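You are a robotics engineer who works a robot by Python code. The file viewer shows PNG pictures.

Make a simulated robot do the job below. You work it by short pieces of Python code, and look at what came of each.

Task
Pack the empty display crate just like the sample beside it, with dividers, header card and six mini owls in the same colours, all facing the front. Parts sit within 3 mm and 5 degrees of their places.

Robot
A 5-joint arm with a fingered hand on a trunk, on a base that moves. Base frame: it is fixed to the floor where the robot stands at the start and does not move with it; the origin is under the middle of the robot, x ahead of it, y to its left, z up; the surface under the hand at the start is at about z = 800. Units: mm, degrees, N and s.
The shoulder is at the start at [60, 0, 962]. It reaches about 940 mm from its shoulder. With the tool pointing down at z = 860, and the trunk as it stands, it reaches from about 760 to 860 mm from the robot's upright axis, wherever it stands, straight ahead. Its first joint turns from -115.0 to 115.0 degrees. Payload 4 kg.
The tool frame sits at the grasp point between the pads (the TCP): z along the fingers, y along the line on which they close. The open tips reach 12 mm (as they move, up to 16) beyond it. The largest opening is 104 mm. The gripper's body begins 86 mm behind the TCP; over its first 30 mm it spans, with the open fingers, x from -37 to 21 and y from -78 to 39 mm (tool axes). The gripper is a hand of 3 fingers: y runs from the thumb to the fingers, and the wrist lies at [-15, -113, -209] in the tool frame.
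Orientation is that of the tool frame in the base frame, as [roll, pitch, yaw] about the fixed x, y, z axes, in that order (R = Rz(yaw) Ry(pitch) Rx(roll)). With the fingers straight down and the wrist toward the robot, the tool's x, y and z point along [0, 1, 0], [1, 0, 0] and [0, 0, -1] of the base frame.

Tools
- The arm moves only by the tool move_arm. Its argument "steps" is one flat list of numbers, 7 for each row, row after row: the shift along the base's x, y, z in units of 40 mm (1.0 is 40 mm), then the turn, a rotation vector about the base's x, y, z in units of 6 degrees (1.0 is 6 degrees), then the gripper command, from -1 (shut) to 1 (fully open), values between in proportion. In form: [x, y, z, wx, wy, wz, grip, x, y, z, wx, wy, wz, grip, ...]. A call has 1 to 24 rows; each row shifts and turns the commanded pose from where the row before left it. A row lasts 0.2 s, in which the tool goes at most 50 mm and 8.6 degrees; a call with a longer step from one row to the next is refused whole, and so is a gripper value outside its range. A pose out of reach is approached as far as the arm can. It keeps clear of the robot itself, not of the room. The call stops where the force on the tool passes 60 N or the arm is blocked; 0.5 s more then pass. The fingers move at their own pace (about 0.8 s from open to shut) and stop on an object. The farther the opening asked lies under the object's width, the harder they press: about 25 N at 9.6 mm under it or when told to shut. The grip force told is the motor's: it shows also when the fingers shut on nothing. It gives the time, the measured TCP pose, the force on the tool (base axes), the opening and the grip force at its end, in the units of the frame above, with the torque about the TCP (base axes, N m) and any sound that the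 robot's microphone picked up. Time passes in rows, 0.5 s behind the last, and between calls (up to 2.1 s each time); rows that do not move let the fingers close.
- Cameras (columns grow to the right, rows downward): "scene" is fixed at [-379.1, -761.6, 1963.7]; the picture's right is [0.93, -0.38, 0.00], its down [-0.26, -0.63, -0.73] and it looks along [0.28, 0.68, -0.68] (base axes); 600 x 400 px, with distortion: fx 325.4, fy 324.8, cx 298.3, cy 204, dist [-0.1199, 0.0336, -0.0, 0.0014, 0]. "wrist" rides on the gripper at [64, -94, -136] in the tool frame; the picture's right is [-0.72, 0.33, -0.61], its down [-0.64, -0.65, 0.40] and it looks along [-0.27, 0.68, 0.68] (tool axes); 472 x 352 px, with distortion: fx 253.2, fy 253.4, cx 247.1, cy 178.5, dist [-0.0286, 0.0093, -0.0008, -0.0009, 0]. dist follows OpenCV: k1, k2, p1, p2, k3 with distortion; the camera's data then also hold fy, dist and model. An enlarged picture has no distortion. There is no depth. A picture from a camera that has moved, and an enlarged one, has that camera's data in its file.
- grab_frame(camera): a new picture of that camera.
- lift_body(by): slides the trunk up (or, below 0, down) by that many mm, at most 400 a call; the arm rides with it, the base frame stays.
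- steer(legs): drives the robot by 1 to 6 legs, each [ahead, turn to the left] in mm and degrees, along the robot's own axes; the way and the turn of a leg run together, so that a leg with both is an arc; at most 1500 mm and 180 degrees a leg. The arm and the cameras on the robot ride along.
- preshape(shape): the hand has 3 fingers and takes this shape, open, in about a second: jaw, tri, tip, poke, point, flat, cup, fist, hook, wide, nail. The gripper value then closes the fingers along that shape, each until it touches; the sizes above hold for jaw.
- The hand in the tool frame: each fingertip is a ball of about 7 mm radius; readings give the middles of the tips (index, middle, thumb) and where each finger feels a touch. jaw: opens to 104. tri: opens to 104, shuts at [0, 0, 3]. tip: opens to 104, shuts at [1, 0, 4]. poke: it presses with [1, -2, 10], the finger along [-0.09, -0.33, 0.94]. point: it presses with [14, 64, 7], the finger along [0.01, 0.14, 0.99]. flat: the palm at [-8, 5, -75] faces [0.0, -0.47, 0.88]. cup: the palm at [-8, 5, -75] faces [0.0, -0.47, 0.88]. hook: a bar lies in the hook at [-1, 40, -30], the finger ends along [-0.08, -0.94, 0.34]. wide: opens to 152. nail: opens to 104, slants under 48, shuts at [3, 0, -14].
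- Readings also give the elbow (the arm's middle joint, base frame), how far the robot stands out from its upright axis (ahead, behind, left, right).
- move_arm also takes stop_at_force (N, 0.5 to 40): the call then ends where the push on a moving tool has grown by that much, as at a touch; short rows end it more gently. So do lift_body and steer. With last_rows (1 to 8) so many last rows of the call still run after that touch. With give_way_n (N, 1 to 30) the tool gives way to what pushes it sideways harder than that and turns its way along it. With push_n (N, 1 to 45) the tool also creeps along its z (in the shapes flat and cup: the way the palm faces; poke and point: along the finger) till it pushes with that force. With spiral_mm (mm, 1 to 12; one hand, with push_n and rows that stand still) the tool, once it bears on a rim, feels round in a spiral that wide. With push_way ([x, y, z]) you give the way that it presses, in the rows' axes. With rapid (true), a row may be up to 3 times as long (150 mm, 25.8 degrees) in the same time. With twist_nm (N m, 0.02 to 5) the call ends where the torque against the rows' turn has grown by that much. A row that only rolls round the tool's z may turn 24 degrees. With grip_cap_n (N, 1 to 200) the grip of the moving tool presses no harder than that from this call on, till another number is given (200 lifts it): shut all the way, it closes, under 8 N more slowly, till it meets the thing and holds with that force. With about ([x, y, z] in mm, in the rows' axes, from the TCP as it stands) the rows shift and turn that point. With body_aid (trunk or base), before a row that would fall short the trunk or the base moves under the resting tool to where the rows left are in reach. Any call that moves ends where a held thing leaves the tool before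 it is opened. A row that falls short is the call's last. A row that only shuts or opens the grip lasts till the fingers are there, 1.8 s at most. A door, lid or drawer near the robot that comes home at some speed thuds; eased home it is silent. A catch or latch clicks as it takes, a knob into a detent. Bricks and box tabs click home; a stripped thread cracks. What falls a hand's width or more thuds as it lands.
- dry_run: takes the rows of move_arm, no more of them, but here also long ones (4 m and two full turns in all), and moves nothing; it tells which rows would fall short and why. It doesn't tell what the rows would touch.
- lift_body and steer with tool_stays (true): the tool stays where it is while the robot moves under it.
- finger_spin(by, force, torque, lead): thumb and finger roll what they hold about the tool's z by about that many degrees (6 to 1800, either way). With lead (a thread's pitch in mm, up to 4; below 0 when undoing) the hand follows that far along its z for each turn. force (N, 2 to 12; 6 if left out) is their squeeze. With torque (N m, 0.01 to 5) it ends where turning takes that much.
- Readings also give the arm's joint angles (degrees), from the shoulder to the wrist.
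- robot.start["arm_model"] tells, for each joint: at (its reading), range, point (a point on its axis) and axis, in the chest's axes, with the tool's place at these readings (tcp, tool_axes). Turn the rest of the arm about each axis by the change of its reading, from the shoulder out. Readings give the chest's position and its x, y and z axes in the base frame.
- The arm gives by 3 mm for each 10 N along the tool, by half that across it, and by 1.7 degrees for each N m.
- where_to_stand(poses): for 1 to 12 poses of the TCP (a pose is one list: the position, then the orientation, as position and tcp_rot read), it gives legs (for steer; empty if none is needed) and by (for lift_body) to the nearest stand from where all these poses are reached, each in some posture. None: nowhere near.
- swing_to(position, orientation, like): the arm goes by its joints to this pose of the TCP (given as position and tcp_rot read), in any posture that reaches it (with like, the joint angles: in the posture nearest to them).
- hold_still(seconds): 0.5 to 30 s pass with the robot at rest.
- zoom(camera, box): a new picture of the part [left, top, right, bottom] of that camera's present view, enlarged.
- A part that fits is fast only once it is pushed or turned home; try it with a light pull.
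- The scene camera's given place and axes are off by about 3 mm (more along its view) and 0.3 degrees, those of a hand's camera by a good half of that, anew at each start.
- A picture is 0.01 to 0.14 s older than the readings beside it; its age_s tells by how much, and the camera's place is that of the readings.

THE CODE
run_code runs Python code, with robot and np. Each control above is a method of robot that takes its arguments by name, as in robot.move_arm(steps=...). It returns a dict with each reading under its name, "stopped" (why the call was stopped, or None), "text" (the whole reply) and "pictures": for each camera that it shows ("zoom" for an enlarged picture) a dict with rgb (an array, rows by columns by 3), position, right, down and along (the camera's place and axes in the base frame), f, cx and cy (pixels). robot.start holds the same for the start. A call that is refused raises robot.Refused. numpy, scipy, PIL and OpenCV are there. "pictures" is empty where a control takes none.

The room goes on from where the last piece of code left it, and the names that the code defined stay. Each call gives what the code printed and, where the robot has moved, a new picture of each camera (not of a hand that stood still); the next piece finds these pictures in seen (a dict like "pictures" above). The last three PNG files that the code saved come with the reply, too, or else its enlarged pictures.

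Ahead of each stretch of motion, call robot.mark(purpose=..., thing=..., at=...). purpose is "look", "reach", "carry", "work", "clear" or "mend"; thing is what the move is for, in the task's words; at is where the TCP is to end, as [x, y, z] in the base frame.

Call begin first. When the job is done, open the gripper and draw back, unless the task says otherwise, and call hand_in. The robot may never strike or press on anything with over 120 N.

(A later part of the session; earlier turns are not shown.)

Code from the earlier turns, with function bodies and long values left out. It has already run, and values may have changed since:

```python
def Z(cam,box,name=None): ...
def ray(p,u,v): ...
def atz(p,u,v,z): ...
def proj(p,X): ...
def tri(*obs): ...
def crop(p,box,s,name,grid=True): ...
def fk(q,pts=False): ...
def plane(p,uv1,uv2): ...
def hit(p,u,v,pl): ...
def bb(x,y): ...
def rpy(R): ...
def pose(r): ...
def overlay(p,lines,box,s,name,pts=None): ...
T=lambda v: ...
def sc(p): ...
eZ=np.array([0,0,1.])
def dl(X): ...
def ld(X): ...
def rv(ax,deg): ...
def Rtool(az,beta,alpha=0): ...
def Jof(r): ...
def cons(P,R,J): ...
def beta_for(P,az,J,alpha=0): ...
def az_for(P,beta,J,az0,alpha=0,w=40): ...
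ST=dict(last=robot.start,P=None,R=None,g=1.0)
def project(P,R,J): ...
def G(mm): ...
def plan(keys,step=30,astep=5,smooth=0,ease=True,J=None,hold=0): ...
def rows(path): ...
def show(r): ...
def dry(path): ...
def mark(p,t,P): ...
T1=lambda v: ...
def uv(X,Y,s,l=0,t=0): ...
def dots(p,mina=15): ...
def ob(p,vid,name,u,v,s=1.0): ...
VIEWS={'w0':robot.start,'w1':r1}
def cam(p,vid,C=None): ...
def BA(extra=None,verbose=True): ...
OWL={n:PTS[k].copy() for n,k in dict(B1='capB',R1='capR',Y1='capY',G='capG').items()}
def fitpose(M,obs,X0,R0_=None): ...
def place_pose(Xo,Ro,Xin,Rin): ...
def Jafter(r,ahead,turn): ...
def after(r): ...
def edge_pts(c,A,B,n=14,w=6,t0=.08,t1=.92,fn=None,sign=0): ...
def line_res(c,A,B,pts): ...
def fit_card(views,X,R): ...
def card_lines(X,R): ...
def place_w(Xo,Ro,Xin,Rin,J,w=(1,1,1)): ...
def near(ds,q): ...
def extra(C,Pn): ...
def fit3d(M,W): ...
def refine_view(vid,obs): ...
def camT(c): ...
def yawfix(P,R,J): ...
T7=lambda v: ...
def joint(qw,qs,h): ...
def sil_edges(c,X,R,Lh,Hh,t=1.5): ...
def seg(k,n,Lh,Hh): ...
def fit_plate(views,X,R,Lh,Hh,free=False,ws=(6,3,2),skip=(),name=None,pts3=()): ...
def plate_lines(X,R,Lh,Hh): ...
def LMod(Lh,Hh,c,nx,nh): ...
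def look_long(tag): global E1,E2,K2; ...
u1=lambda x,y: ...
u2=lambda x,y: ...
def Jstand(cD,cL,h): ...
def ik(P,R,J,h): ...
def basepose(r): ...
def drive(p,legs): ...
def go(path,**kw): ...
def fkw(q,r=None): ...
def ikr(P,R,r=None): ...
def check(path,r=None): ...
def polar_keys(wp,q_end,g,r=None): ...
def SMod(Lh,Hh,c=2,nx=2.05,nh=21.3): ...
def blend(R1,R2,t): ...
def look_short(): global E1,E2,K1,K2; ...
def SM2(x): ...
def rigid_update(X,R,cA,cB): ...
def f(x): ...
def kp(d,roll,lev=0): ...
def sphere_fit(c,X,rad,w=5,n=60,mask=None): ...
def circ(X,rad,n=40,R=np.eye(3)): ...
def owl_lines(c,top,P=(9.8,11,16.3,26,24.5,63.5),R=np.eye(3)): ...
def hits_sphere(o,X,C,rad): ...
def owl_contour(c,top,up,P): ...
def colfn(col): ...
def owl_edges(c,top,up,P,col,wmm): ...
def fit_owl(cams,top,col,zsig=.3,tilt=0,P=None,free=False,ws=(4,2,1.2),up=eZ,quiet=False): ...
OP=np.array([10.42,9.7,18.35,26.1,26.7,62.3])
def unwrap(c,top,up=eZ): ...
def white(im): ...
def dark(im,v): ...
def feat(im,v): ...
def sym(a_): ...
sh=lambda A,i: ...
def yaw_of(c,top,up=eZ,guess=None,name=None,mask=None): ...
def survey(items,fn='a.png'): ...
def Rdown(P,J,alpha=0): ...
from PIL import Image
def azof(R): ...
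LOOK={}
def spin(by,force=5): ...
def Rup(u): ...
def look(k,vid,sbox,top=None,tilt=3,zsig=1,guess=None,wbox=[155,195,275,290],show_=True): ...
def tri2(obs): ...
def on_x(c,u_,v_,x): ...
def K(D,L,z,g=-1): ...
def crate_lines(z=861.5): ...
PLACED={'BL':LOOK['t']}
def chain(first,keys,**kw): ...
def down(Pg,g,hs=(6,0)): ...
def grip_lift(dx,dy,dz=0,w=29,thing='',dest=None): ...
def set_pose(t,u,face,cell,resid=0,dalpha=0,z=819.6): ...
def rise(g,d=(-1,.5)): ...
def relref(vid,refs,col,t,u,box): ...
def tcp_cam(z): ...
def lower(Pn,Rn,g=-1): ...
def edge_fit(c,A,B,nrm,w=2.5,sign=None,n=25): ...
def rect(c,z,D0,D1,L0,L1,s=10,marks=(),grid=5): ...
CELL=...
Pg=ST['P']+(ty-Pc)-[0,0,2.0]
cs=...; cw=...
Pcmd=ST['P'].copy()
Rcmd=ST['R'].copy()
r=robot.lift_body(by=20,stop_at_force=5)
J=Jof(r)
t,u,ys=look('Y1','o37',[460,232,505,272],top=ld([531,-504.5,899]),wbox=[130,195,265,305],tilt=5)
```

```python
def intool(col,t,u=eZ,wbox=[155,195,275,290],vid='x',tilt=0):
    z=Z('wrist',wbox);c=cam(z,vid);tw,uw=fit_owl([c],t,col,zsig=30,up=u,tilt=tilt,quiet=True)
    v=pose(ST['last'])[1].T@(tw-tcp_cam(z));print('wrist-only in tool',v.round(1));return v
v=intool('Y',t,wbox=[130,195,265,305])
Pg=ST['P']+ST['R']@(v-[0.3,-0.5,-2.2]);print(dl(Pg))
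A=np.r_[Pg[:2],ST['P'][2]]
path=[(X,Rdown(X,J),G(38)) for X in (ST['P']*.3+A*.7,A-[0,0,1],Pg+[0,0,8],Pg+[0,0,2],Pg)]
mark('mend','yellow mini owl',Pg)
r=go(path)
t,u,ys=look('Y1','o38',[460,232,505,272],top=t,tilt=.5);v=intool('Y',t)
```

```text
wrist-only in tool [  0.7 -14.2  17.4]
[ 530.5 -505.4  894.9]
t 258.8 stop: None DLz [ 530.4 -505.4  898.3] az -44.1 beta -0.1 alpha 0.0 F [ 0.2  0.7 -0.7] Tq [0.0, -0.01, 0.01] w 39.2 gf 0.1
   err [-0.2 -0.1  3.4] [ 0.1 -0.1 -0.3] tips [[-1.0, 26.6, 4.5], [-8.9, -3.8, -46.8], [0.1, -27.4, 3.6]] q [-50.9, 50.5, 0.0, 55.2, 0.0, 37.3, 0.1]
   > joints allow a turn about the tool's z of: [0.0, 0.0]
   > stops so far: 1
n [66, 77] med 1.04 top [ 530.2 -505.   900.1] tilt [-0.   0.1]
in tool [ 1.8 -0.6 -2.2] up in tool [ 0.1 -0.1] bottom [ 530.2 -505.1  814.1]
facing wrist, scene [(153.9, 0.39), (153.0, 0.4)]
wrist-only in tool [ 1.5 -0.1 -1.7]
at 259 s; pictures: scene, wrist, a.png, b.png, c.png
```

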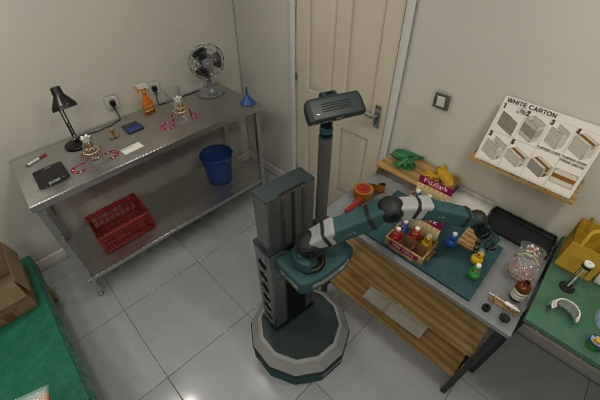

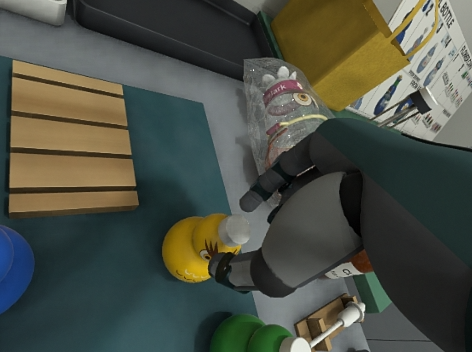

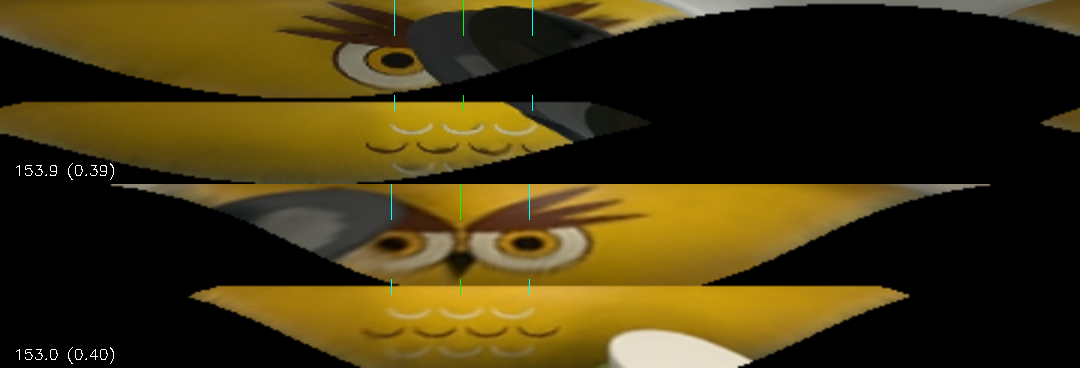

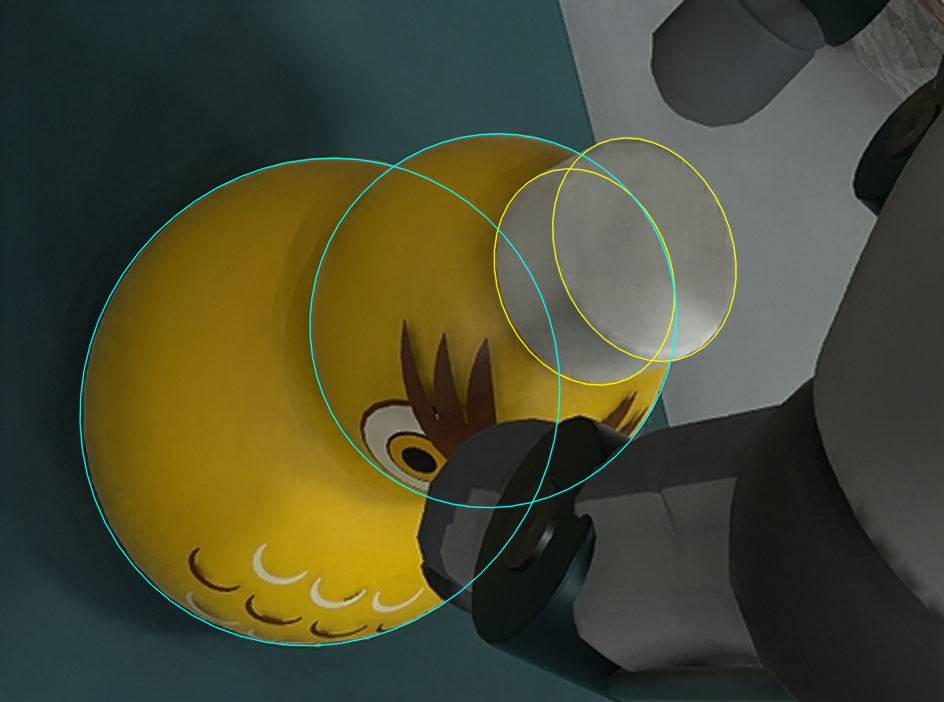

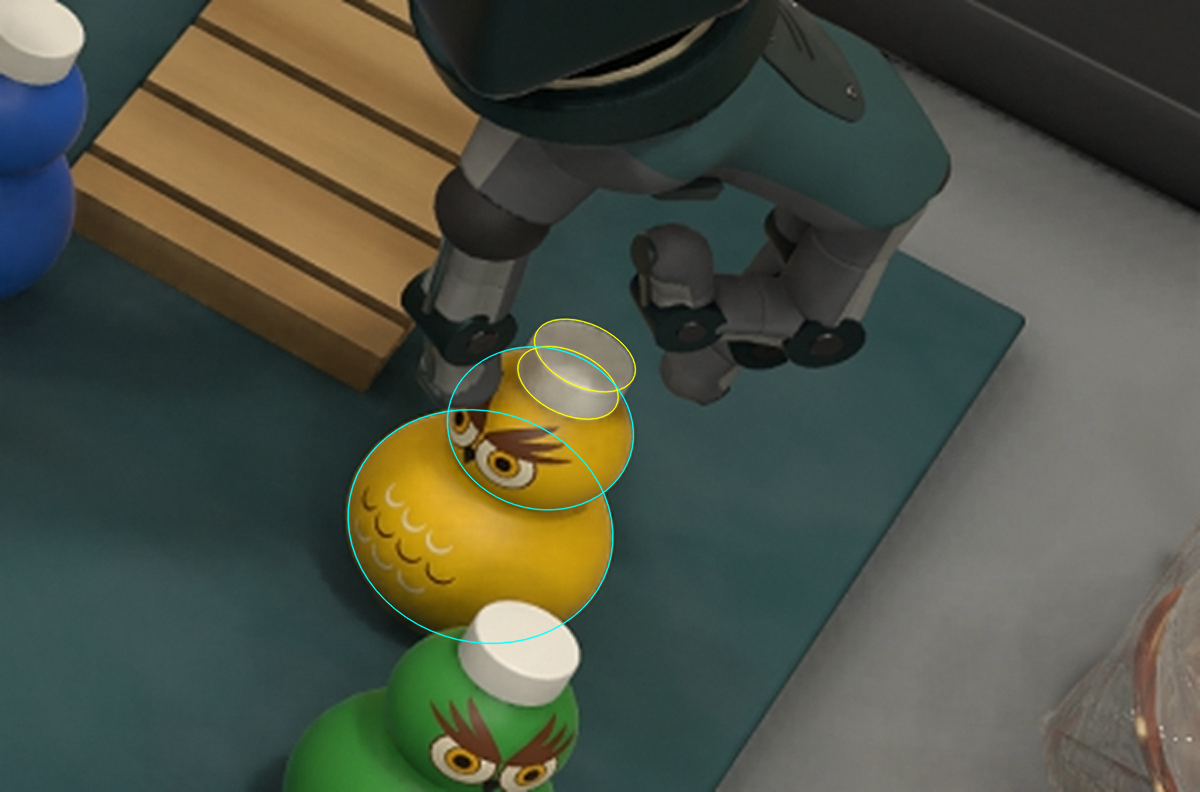

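```python
OWL['Y1']=t
mark('work','yellow mini owl',Pg)
r=spin(-11)
t,u,ys=look('Y1','o39',[460,232,505,272],tilt=2);v=intool('Y',t)
```

```text
spin -11 rolled -9.0 strokes 1 stopped None tips [[0.7, 19.3, 3.8], [-8.0, -3.5, -48.9], [-1.0, -20.7, 3.3]] w 23.3 t 264.4
n [66, 72] med 0.95 top [ 528.7 -505.2  900.1] tilt [-0.1  0.1]
in tool [ 0.4 -0.9 -2.5] up in tool [ 0.1 -0.2] bottom [ 528.9 -505.4  814.1]
facing wrist, scene [(166.8, 0.33), (166.7, 0.37)]
wrist-only in tool [ 0.1 -0.2 -1.8]
at 264 s; pictures: scene, wrist, a.png, b.png, c.png
```

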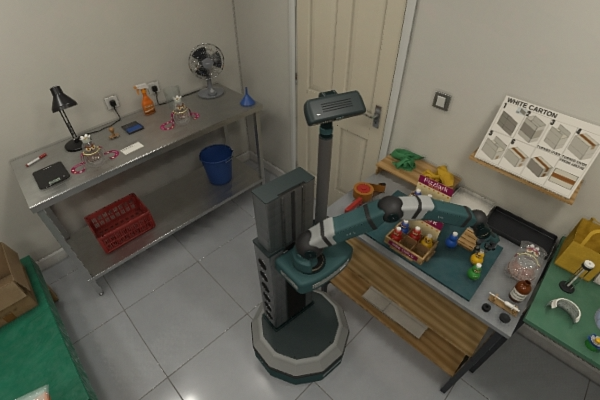

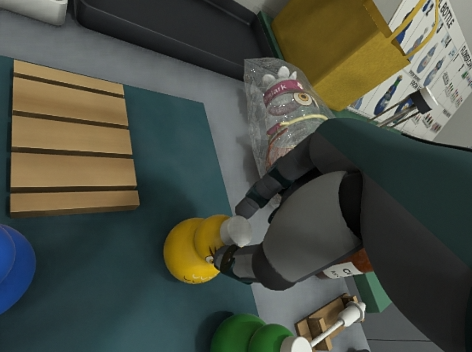

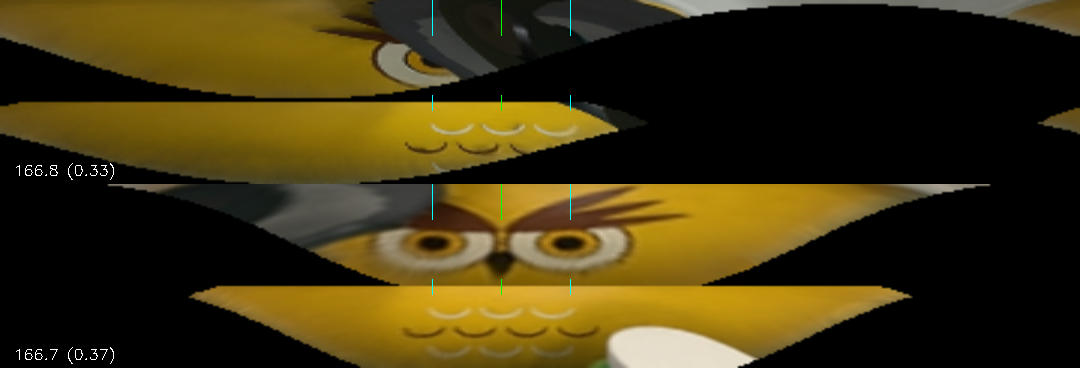

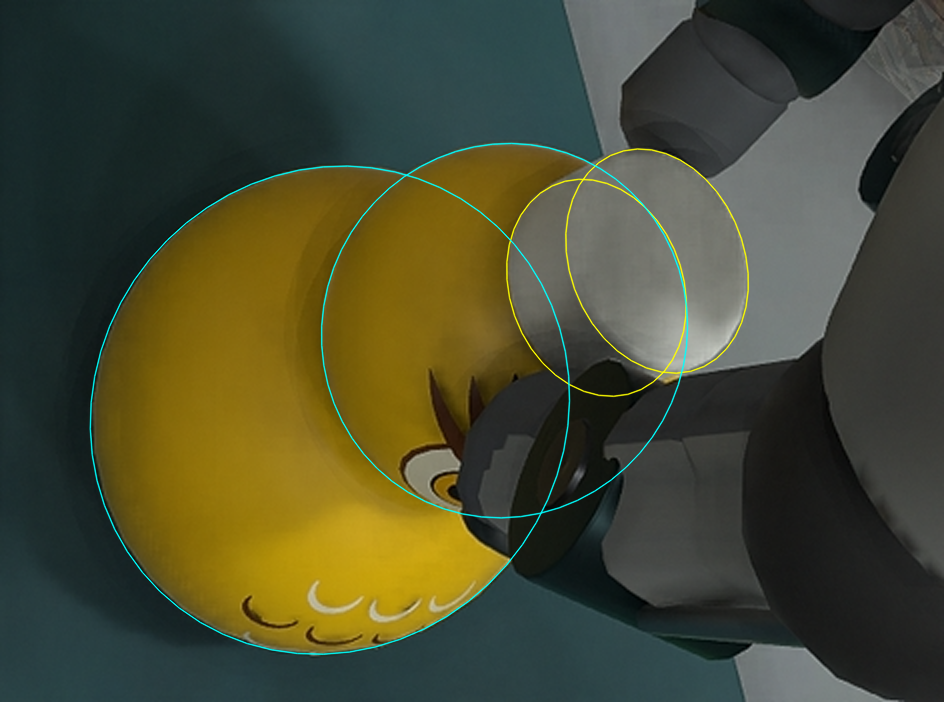

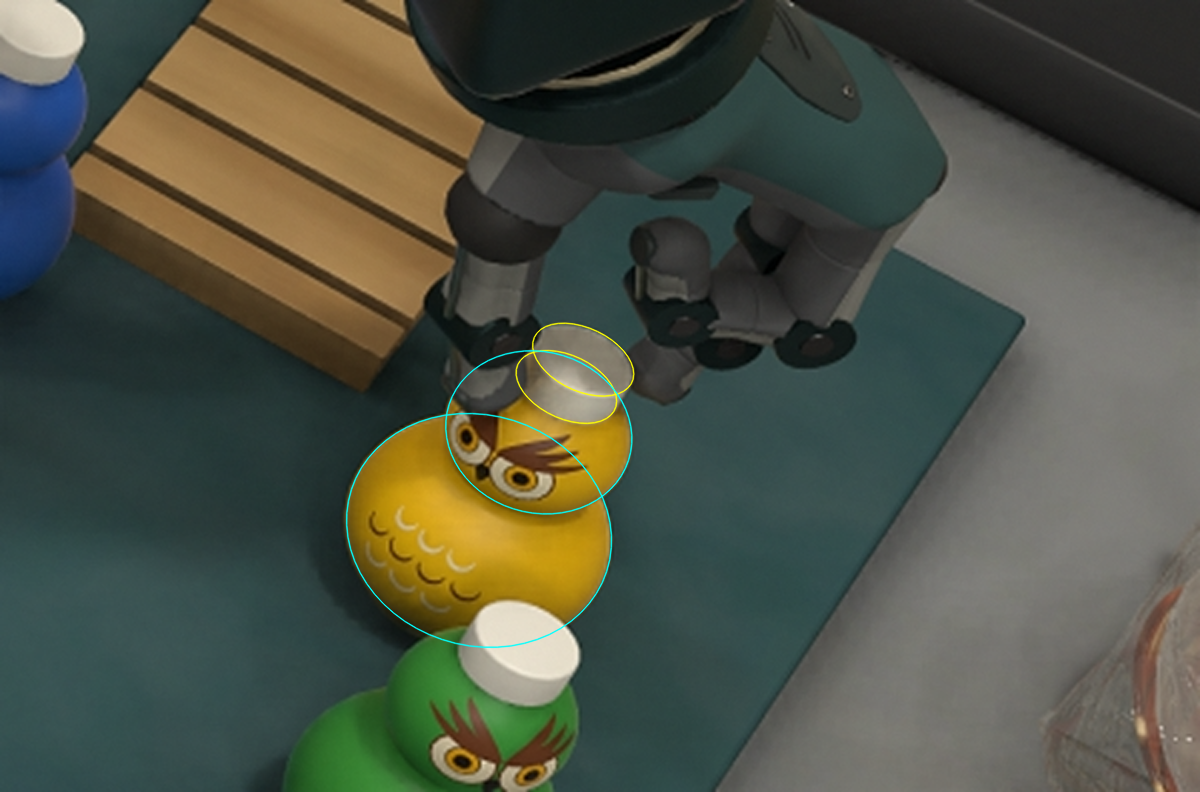

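```python
OWL['Y1']=t
Pn=ST['P'].copy();Rn=ST['R'].copy()
mark('reach','yellow mini owl',Pn)
r=go([(Pn,Rn,-1)],grip_cap_n=6)
if r['grip_force']>4 and r['gripper_width']>10:
    mark('carry','yellow mini owl',ld([*CELL['FM'],901]))
    r=go([(Pn+[0,0,h],Rdown(Pn+[0,0,h],J),-1) for h in (4,12,24)])
P,R=pose(r)
t,u,ys=look('Y1','o40',[460,229,505,269],top=P+R@np.array([0,0,-2.3]));v=intool('Y',t,u,tilt=3)
```

```text
t 265.6 stop: None DLz [ 530.2 -504.9  897.9] az -44.1 beta -0.1 alpha 0.0 F [-0.3  0.  -0.1] Tq [-0.02, 0.01, -0.01] w 15.0 gf 5.2
   err [-0.4  0.4  3. ] [ 0.1 -0.1 -0.3] tips [[-0.1, 13.2, 3.3], [-8.5, -3.1, -51.7], [0.1, -16.8, 2.7]] q [-51.0, 50.3, 0.0, 55.5, 0.0, 37.2, 0.1]
   > mean force: [0.21, -0.06, 0.15]
   > touch: [[0.4, 8.8, 3.4], -, [0.0, -11.5, 3.0]]
   > joints allow a turn about the tool's z of: [0.0, 0.0]
   > stops so far: 1
t 266.6 stop: None DLz [ 528.9 -504.3  922.2] az -44.2 beta -0.1 alpha 0.1 F [-0.1 -0.9 -0.2] Tq [0.0, -0.02, 0.0] w 14.9 gf 5.9
   err [-1.6  1.1  3.3] [ 0.  -0.1 -0.3] tips [[-0.1, 13.2, 3.3], [-9.2, -3.2, -58.1], [0.1, -16.8, 2.7]] q [-51.0, 49.4, 0.0, 53.2, 0.0, 40.3, 0.1]
   > touch: [[0.1, 9.2, 4.1], -, [-0.8, -11.1, 2.9]]
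   > joints allow a turn about the tool's z of: [0.0, 0.0]
   > stops so far: 1
n [64, 77] med 1.19 top [ 529.5 -504.5  923.7] tilt [ 0.1 -0.2]
in tool [ 0.2 -0.6 -0.9] up in tool [0.  0.3] bottom [ 529.3 -504.2  837.7]
facing wrist, scene [(167.3, 0.3), (166.2, 0.58)]
wrist-only in tool [ 0.4 -1.  -1.9]
at 267 s; pictures: scene, wrist, a.png, b.png, c.png
```

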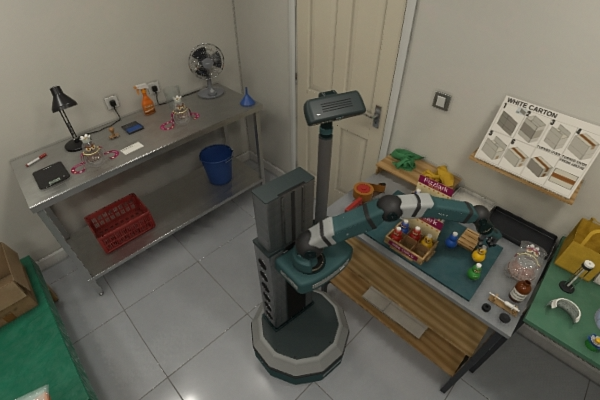

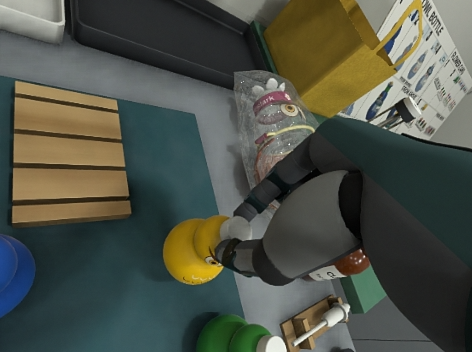

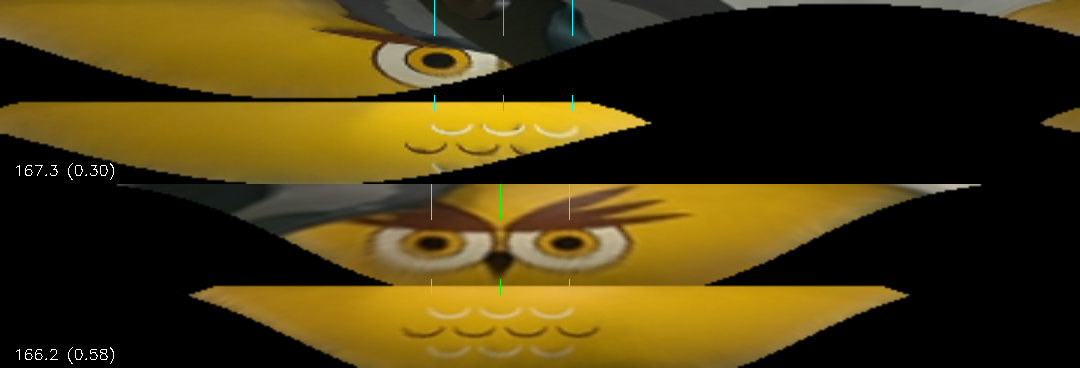

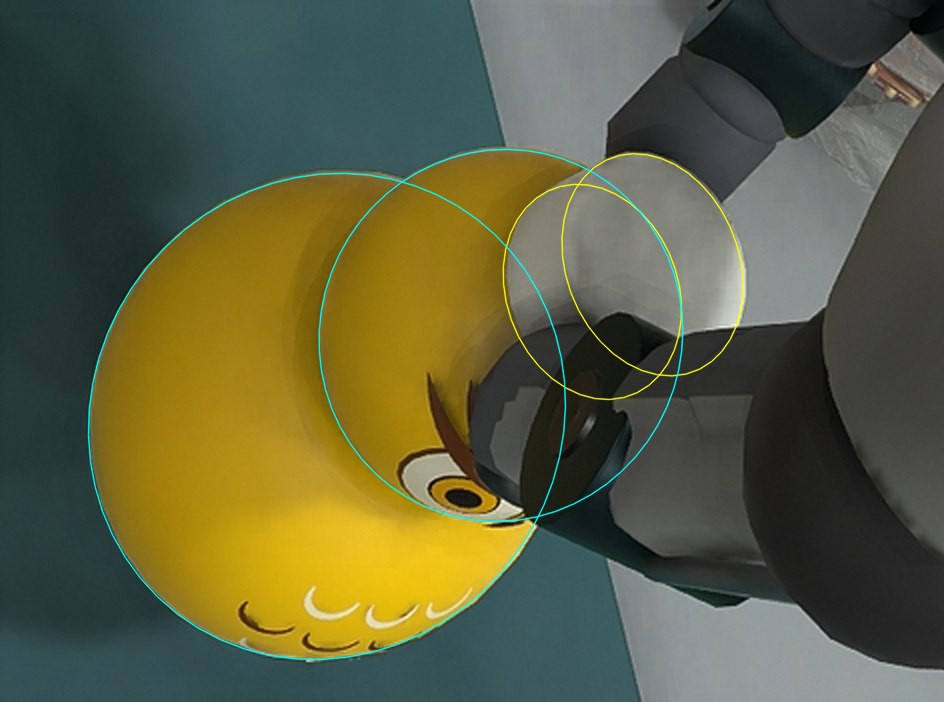

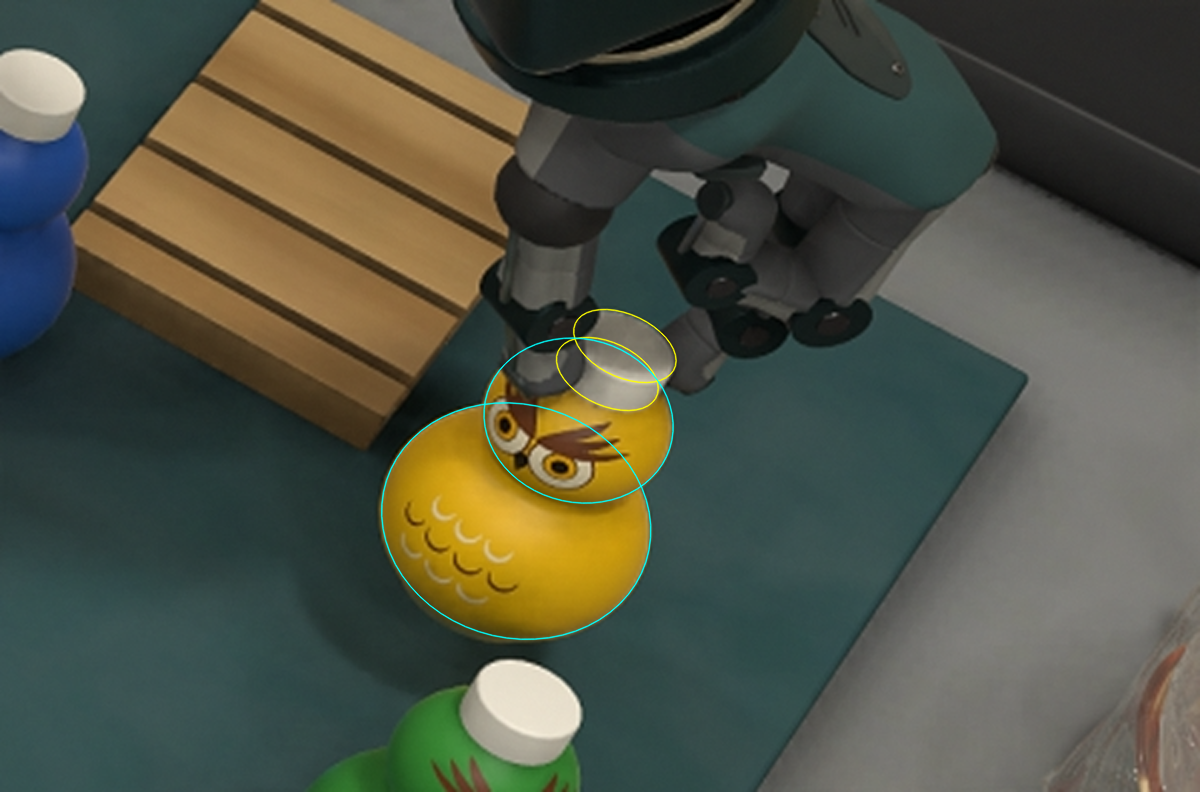

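```python
Pn,Rn=set_pose(t,u,166.7,CELL['FM'],-0.3,0)
path=plan([K(505,-470,950),K(440,-405,959),K(385,-338,959),(Pn+ld([-1,-12,56]),Rn,-1),(Pn+[0,0,35],Rn,-1)],step=34,smooth=.6)
for P,R,g in path: print(dl(P).round(1),round(azof(R),1))
r=go(path)
P,R=pose(r)
t,u,ys=look('Y1','o41',[390,210,435,255],top=P+R@np.array([0,0,-2]))
v=intool('Y',t,u,tilt=3)
b,off=relref('o41',[('BM','R'),('BL','B')],'Y',t,u,[50,135,240,250])
```

```text
yaw 13.0 lean about y -1.04 owl tilt after [0.7 0.7] TCP [ 380.6 -233.1  900.9] knuckle D 421.1 419.0
[ 523.  -494.9  928.2] -43.7
[ 507.  -473.7  945. ] -43.3
[ 486.7 -451.7  952.5] -43.2
[ 464.3 -429.3  955.6] -43.1
[ 442.3 -406.6  958.3] -43.0
[ 421.6 -382.6  959. ] -42.6
[ 401.4 -358.   959. ] -42.1
[ 386.5 -331.3  958.8] -41.0
[ 382.8 -300.3  958.1] -37.6
[ 381.  -268.5  957.4] -34.0
[ 380.1 -241.7  948.5] -31.2
[ 380.6 -233.1  935.9] -30.9
t 269.4 stop: None DLz [ 379.8 -234.2  939.2] az -30.9 beta 1.4 alpha 0.0 F [ 0.7 -0.5 -0.5] Tq [-0.01, 0.0, -0.04] w 14.9 gf 5.7
   err [-0.8 -1.1  3.3] [-0.3  0.2  0. ] tips [[-0.1, 13.2, 3.3], [-9.2, -3.2, -58.1], [0.1, -16.8, 2.7]] q [-62.4, 0.2, 0.0, 124.4, 0.0, 18.2, -2.1]
   > touch: [[0.1, 8.7, 4.4], -, [-0.1, -10.9, 3.2]]
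   > joints allow a turn about the tool's z of: [0.0, 0.0]
   > stops so far: 1
n [64, 62] med 1.05 top [ 377.4 -233.5  940.5] tilt [1.2 0.7]
in tool [ 0.7 -0.1 -1.5] up in tool [-0.2  0.6] bottom [ 375.6 -234.6  854.5]
facing wrist, scene [(180.5, 0.31), (179.3, 0.55)]
wrist-only in tool [ 0.8 -0.6 -1.9]
offset BM [ 1.1 -1.1 -2.5]
offset BL [-0.4  0.4 -0.4]
wrist only [ 375.6 -234.3  854.9] corrected [ 375.3 -233.9  856.4]
scene only [ 374.5 -235.3  856.4]
at 269 s; pictures: scene, wrist, a.png, b.png, c.png
```

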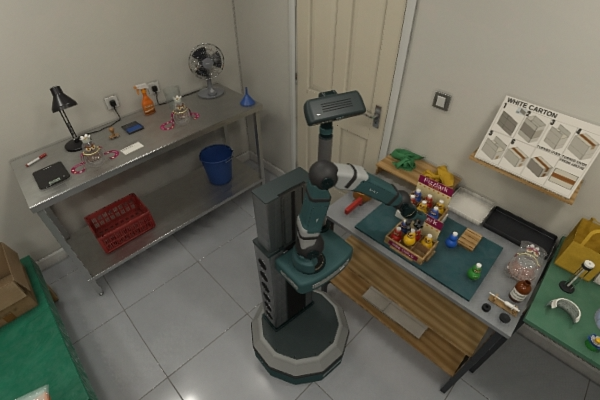

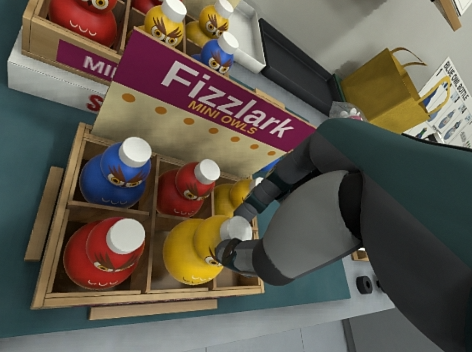

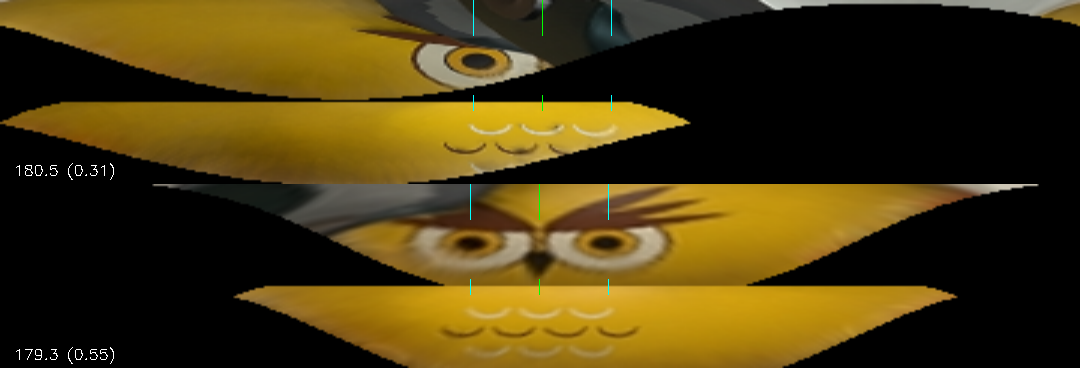

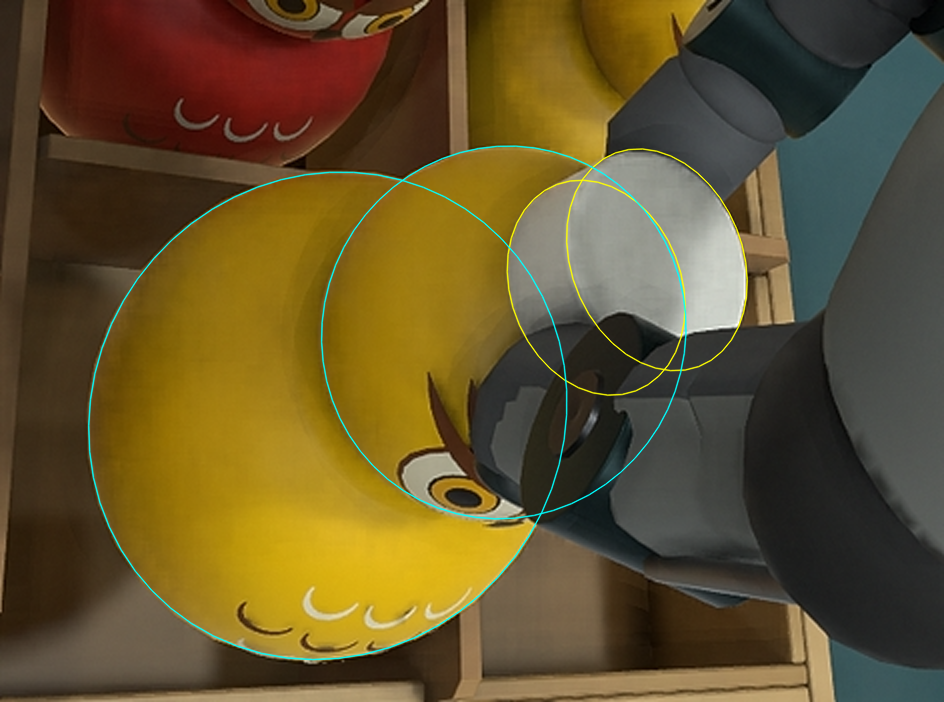

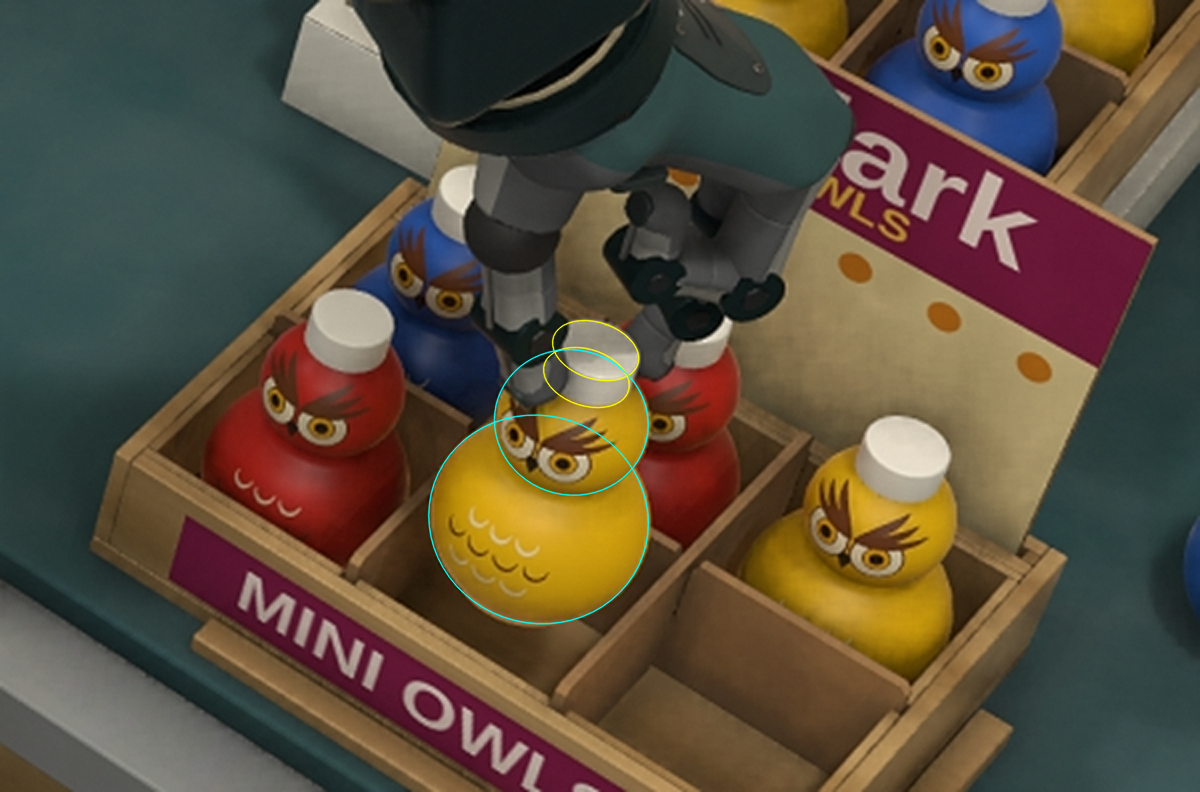

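```python
b=ld([375.6,-234.3,855.2])
Pn=ST['P']+ld([378.4,-233.6,819.5])-b;Rn=project(Pn,ST['R'],J);print(dl(Pn))
def lower_to(Pn,Rn,hs): return go([(Pn+[0,0,h],project(Pn+[0,0,h],Rn,J),-1) for h in hs],stop_at_force=3)
h0=ST['P'][2]-Pn[2]
r=lower_to(Pn,Rn,[h0-3,h0-9,h0-15,h0-21,h0-27,4])
t,u,ys=look('Y1','o42',[390,214,435,259],top=ld([380,-233,909.6]),show_=False)
PLACED['FL']=ld([377.9,-172.2,905.6])
b,off=relref('o42',[('FL','R'),('BL','B')],'Y',t,u,[40,110,220,300])
zw=Z('wrist',[40,125,300,319]);c2=cam(zw,'o42');c2['position']=np.array(c2['position'])-off
mk=[(*dl(b+24*u)[:2],26.7)]
Image.fromarray(rect(c2,852.9,338,420,-128,-285,s=7,marks=mk)).save('b.png')
Image.fromarray(rect(c2,861.5,338,420,-128,-285,s=7,marks=mk)).save('c.png')
```

```text
[ 383.4 -232.4  900.2]
t 271.1 stop: None DLz [ 383.9 -231.9  908.5] az -30.7 beta 1.1 alpha -0.1 F [-0.4 -0.7 -0.9] Tq [-0.02, 0.0, 0.03] w 14.9 gf 6.9
   err [0.5 0.5 4.3] [-0.1  0.2  0.1] tips [[-0.1, 13.2, 3.3], [-9.2, -3.2, -58.1], [0.1, -16.8, 2.7]] q [-62.9, 3.6, 0.0, 126.3, 0.0, 13.0, -1.6]
   > touch: [[0.2, 8.1, 3.6], -, [-0.1, -11.1, 3.5]]
   > joints allow a turn about the tool's z of: [0.0, 0.0]
   > stops so far: 1
n [55, 55] med 1.29 top [ 383.3 -231.5  909.4] tilt [1.  0.2]
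in tool [ 0.3 -0.2 -1.3] up in tool [-0.5  0.6] bottom [ 381.9 -231.7  823.4]
facing wrist, scene [(180.8, 0.32), (179.3, 0.48)]
offset FL [0.8 0.5 0. ]
offset BL [ 1.1  0.2 -0.2]
wrist only [ 381.9 -231.9  823.9] corrected [ 380.9 -232.2  824. ]
scene only [ 380.7 -232.2  824. ]
at 271 s; pictures: scene, wrist, a.png, b.png, c.png
```

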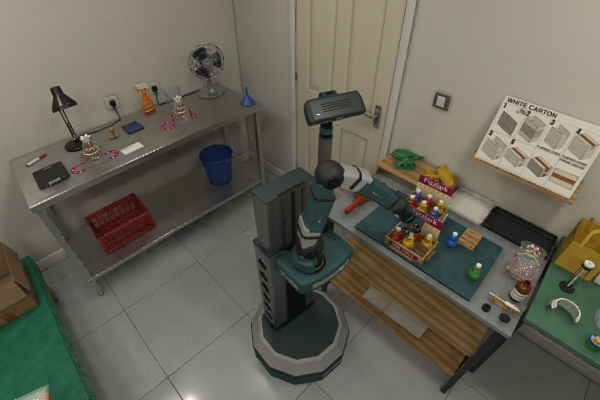

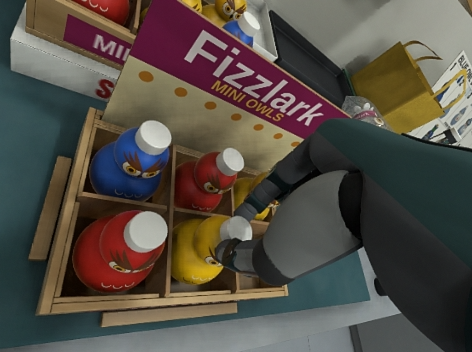

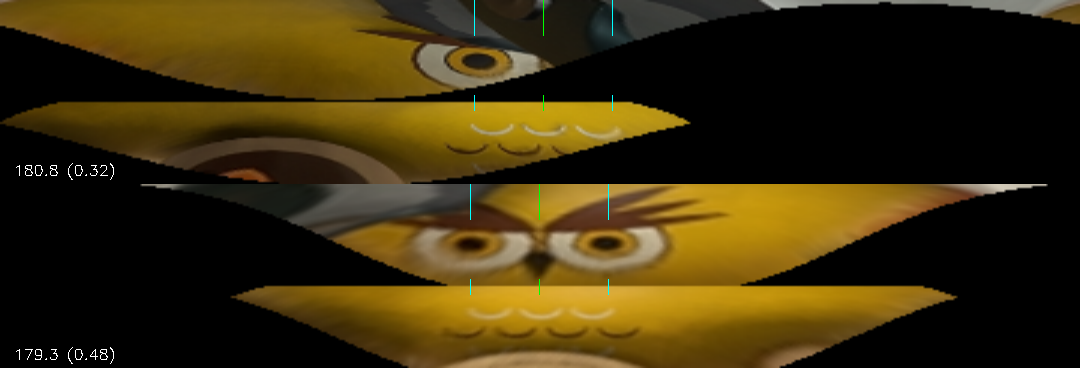

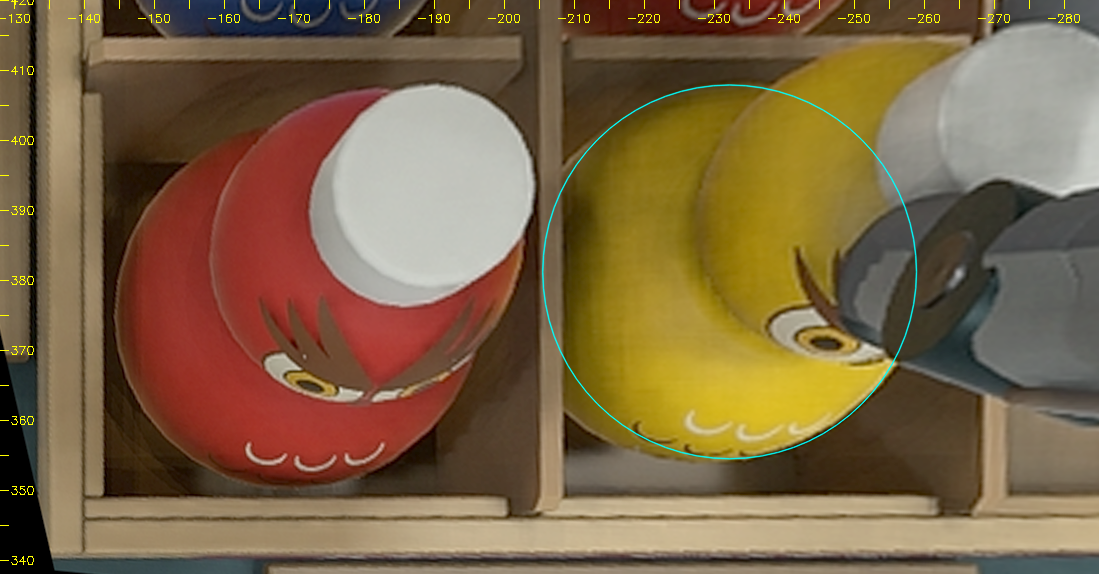

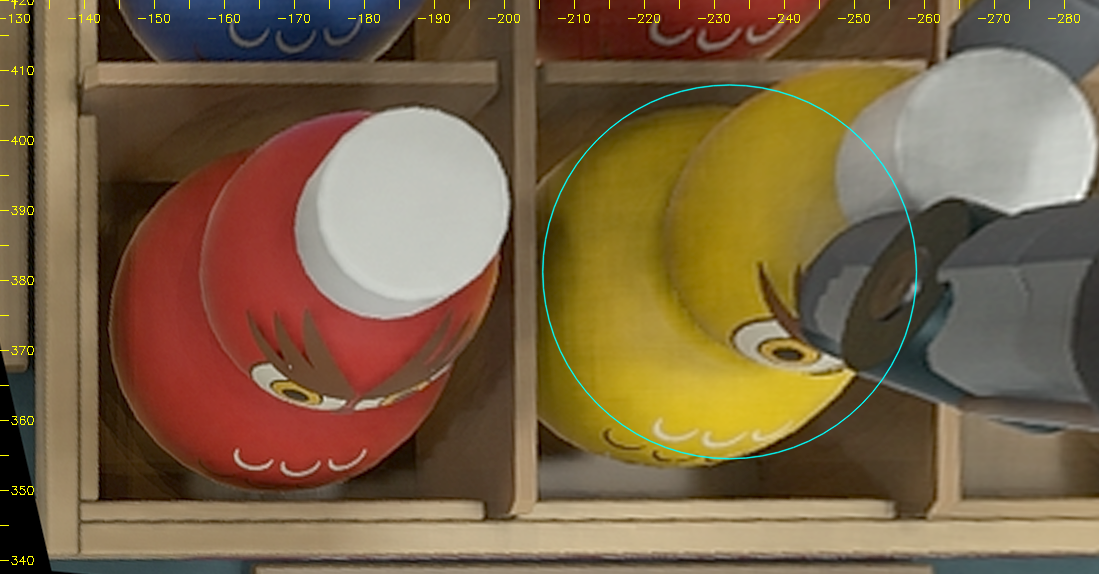

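```python
Pn=Pn+ld([-1.3,-0.6,0])
r=lower_to(Pn,Rn,[3,1.5,0,-1])
if r.get('short'): ST['P']=Pn+[0,0,-.2];ST['R']=project(ST['P'],Rn,J)
t,u,ys=look('Y1','o43',[390,214,435,259],top=ld([380,-233,905.6]),show_=False)
b,off=relref('o43',[('FL','R'),('BL','B')],'Y',t,u,[40,110,220,300])
```

```text
t 272.1 stop: None DLz [ 383.1 -233.3  903.6] az -30.6 beta 1.2 alpha 0.1 F [-0.  -0.5  0.9] Tq [0.03, 0.02, 0.01] w 14.9 gf 5.6
   err [ 1.1 -0.3  4.4] [-0.2  0.   0.2] tips [[-0.1, 13.2, 3.3], [-9.2, -3.2, -58.1], [0.1, -16.8, 2.7]] q [-62.7, 4.1, 0.0, 126.6, 0.0, 12.2, -1.8]
   > touch: [[-0.6, 9.3, 3.9], -, [0.2, -10.3, 3.1]]
   > joints allow a turn about the tool's z of: [0.0, 0.0]
   > stops so far: 1
n [55, 48] med 0.58 top [ 381.7 -232.9  905.6] tilt [0.9 0.6]
in tool [ 0.5 -1.1 -2.1] up in tool [-0.2  0.6] bottom [ 380.3 -233.8  819.6]
facing wrist, scene [(180.4, 0.31), (179.5, 0.57)]
offset FL [ 0.1 -0.  -0.8]
offset BL [ 0.4 -0.3 -0.8]
wrist only [ 380.3 -234.   818.9] corrected [ 380.1 -233.8  819.6]
scene only [ 378.6 -234.5  819.7]
at 272 s; pictures: scene, wrist, a.png
```

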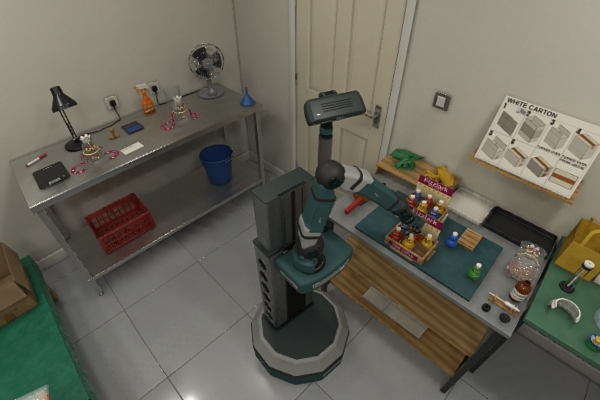

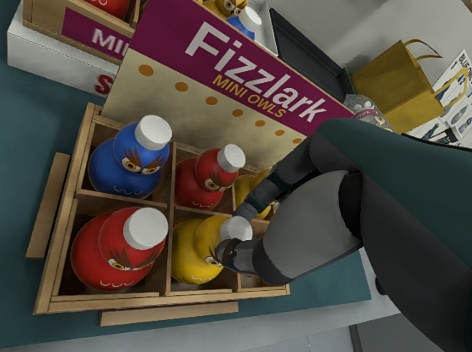

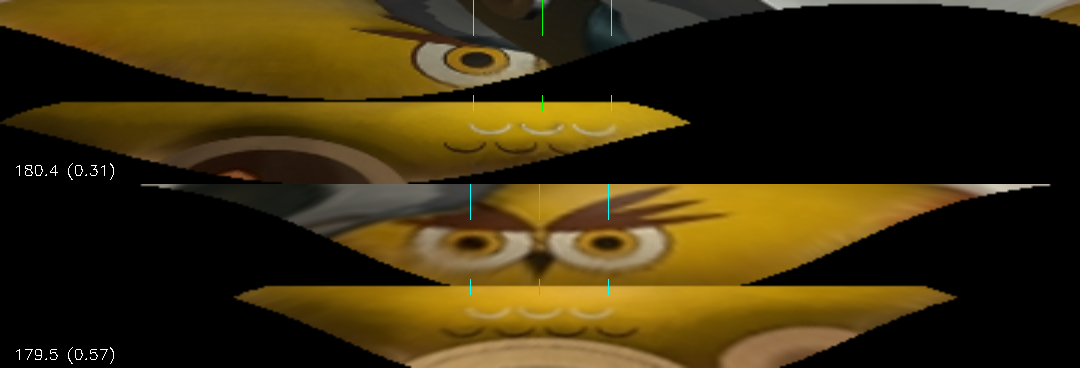

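```python
mark('clear','yellow mini owl',ld([382,-240,935]))
r=go([(ST['P'],ST['R'],G(32))])
t,u,ys=look('Y1','o44',[390,214,435,259],top=ld([379.3,-234,905.6]),show_=False)
PLACED['FM'],_=fit_owl([LOOK['cs']],np.r_[t[:2],905.6],'Y',zsig=.05)
b,off=relref('o44',[('FL','R'),('BL','B')],'Y',t,u,[40,110,220,300])
sB=Z('scene',[435,222,470,257]);tb,_=fit_owl([cam(sB,'s')],np.r_[OWL['B1'][:2],898.7],'B',zsig=.05);OWL['B1']=tb
```

```text
t 273.6 stop: None DLz [ 383.1 -233.4  903.2] az -30.6 beta 1.2 alpha 0.1 F [0.7 0.1 1.1] Tq [0.01, 0.01, -0.04] w 29.8 gf 0.0
   err [ 1.  -0.4  4. ] [-0.2  0.   0.2] tips [[-0.2, 23.0, 4.3], [-8.1, -4.6, -49.1], [0.3, -24.4, 3.4]] q [-62.7, 4.1, 0.0, 126.6, 0.0, 12.2, -1.8]
   > mean force: [-0.3, 0.21, 0.35]
   > joints allow a turn about the tool's z of: [0.0, 0.0]
   > stops so far: 1
n [62, 57] med 0.61 top [ 380.7 -233.5  905.3] tilt [ 0.1 -0.1]
in tool [-0.5 -1.8 -2.2] up in tool [-1.2  0.2] bottom [ 380.5 -233.4  819.3]
facing wrist, scene [(197.6, 0.18), (178.4, 0.59)]
n [55] med 0.48 top [ 380.2 -233.5  905.6] tilt [0. 0.]
offset FL [ 0.2  0.1 -0.5]
offset BL [ 0.5 -0.2 -0.6]
wrist only [ 380.5 -233.4  819. ] corrected [ 380.2 -233.3  819.6]
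scene only [ 379.1 -234.   819.6]
n [92] med 0.54 top [ 540.8 -373.   898.7] tilt [ 0. -0.]
at 274 s; pictures: scene, wrist, a.png
```

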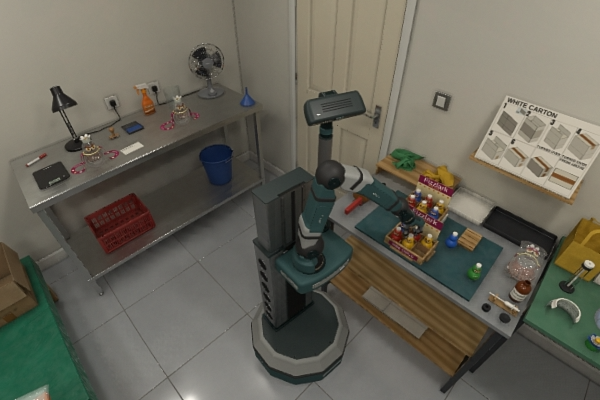

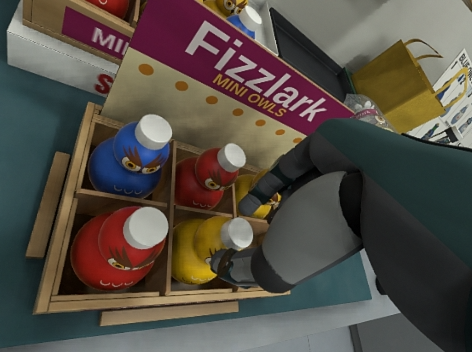

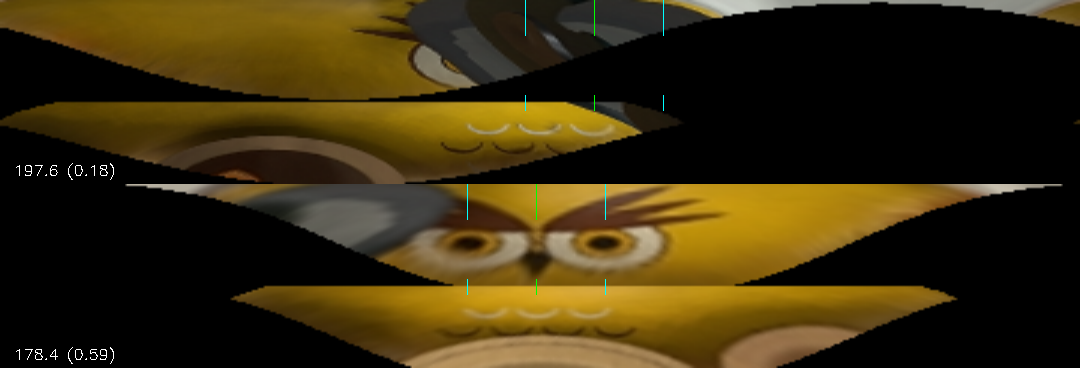

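```python
Pg=ld([540.9,-372.6,894.7]);D_,L_=dl(Pg)[:2]
path=chain(rise(G(32),(0,0)),[K(388,-265,936,G(33)),K(418,-342,941,G(35)),K(480,-382,940,G(38)),K(D_-3,L_-2,927,G(38)),K(D_,L_,910,G(38))],step=32,smooth=.6,ease=False)+down(Pg,G(38))
for P,R,g in path: print(dl(P).round(1),round(azof(R),1))
mark('reach','blue mini owl',Pg)
r=go(path)
t,u,ys=look('B1','o45',[430,217,475,257],tilt=.1,guess=45);v=intool('B',t)
print('az',azof(ST['R']),azof(Rdown(ld([*CELL['FR'],901]),J)))
```

```text
[ 382.1 -233.   905.2] -30.8
[ 382.1 -233.   919.2] -30.8
[ 387.5 -259.4  931.9] -34.3
[ 396.5 -286.8  937.4] -36.4
[ 407.4 -314.7  939.2] -38.2
[ 421.1 -340.4  940.6] -39.6
[ 443.9 -358.7  940.6] -39.4
[ 469.2 -374.4  940. ] -39.1
[ 496.6 -379.7  936.2] -37.9
[ 524.9 -376.2  929. ] -36.1
[ 540.9 -372.6  910. ] -35.1
[ 540.9 -372.6  900.7] -35.1
[ 540.9 -372.6  894.7] -35.1
t 276.6 stop: None DLz [ 542.6 -373.5  898.9] az -35.3 beta -0.1 alpha 0.1 F [ 1.4 -0.2  0.1] Tq [0.03, -0.02, -0.01] w 35.7 gf 0.1
   err [ 1.7 -0.9  4.2] [ 0.  -0.1 -0.2] tips [[0.1, 26.4, 4.2], [-8.1, -4.6, -49.1], [0.3, -26.4, 3.2]] q [-59.8, 36.0, 0.0, 80.5, 0.0, 26.5, 0.2]
   > joints allow a turn about the tool's z of: [0.0, 0.0]
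   > stops so far: 1
n [69, 63] med 1.4 top [ 539.7 -372.5  898.4] tilt [-0.1  0.1]
in tool [-1.1 -1.3 -1.2] up in tool [ 0.1 -0. ] bottom [ 539.8 -372.6  812.4]
facing wrist, scene [(45.1, 0.38), (11.5, -0.0)]
wrist-only in tool [-1.3 -1.1 -0.7]
az -35.087288425871925 -38.52462895326459
at 277 s; pictures: scene, wrist, a.png, b.png, c.png
```

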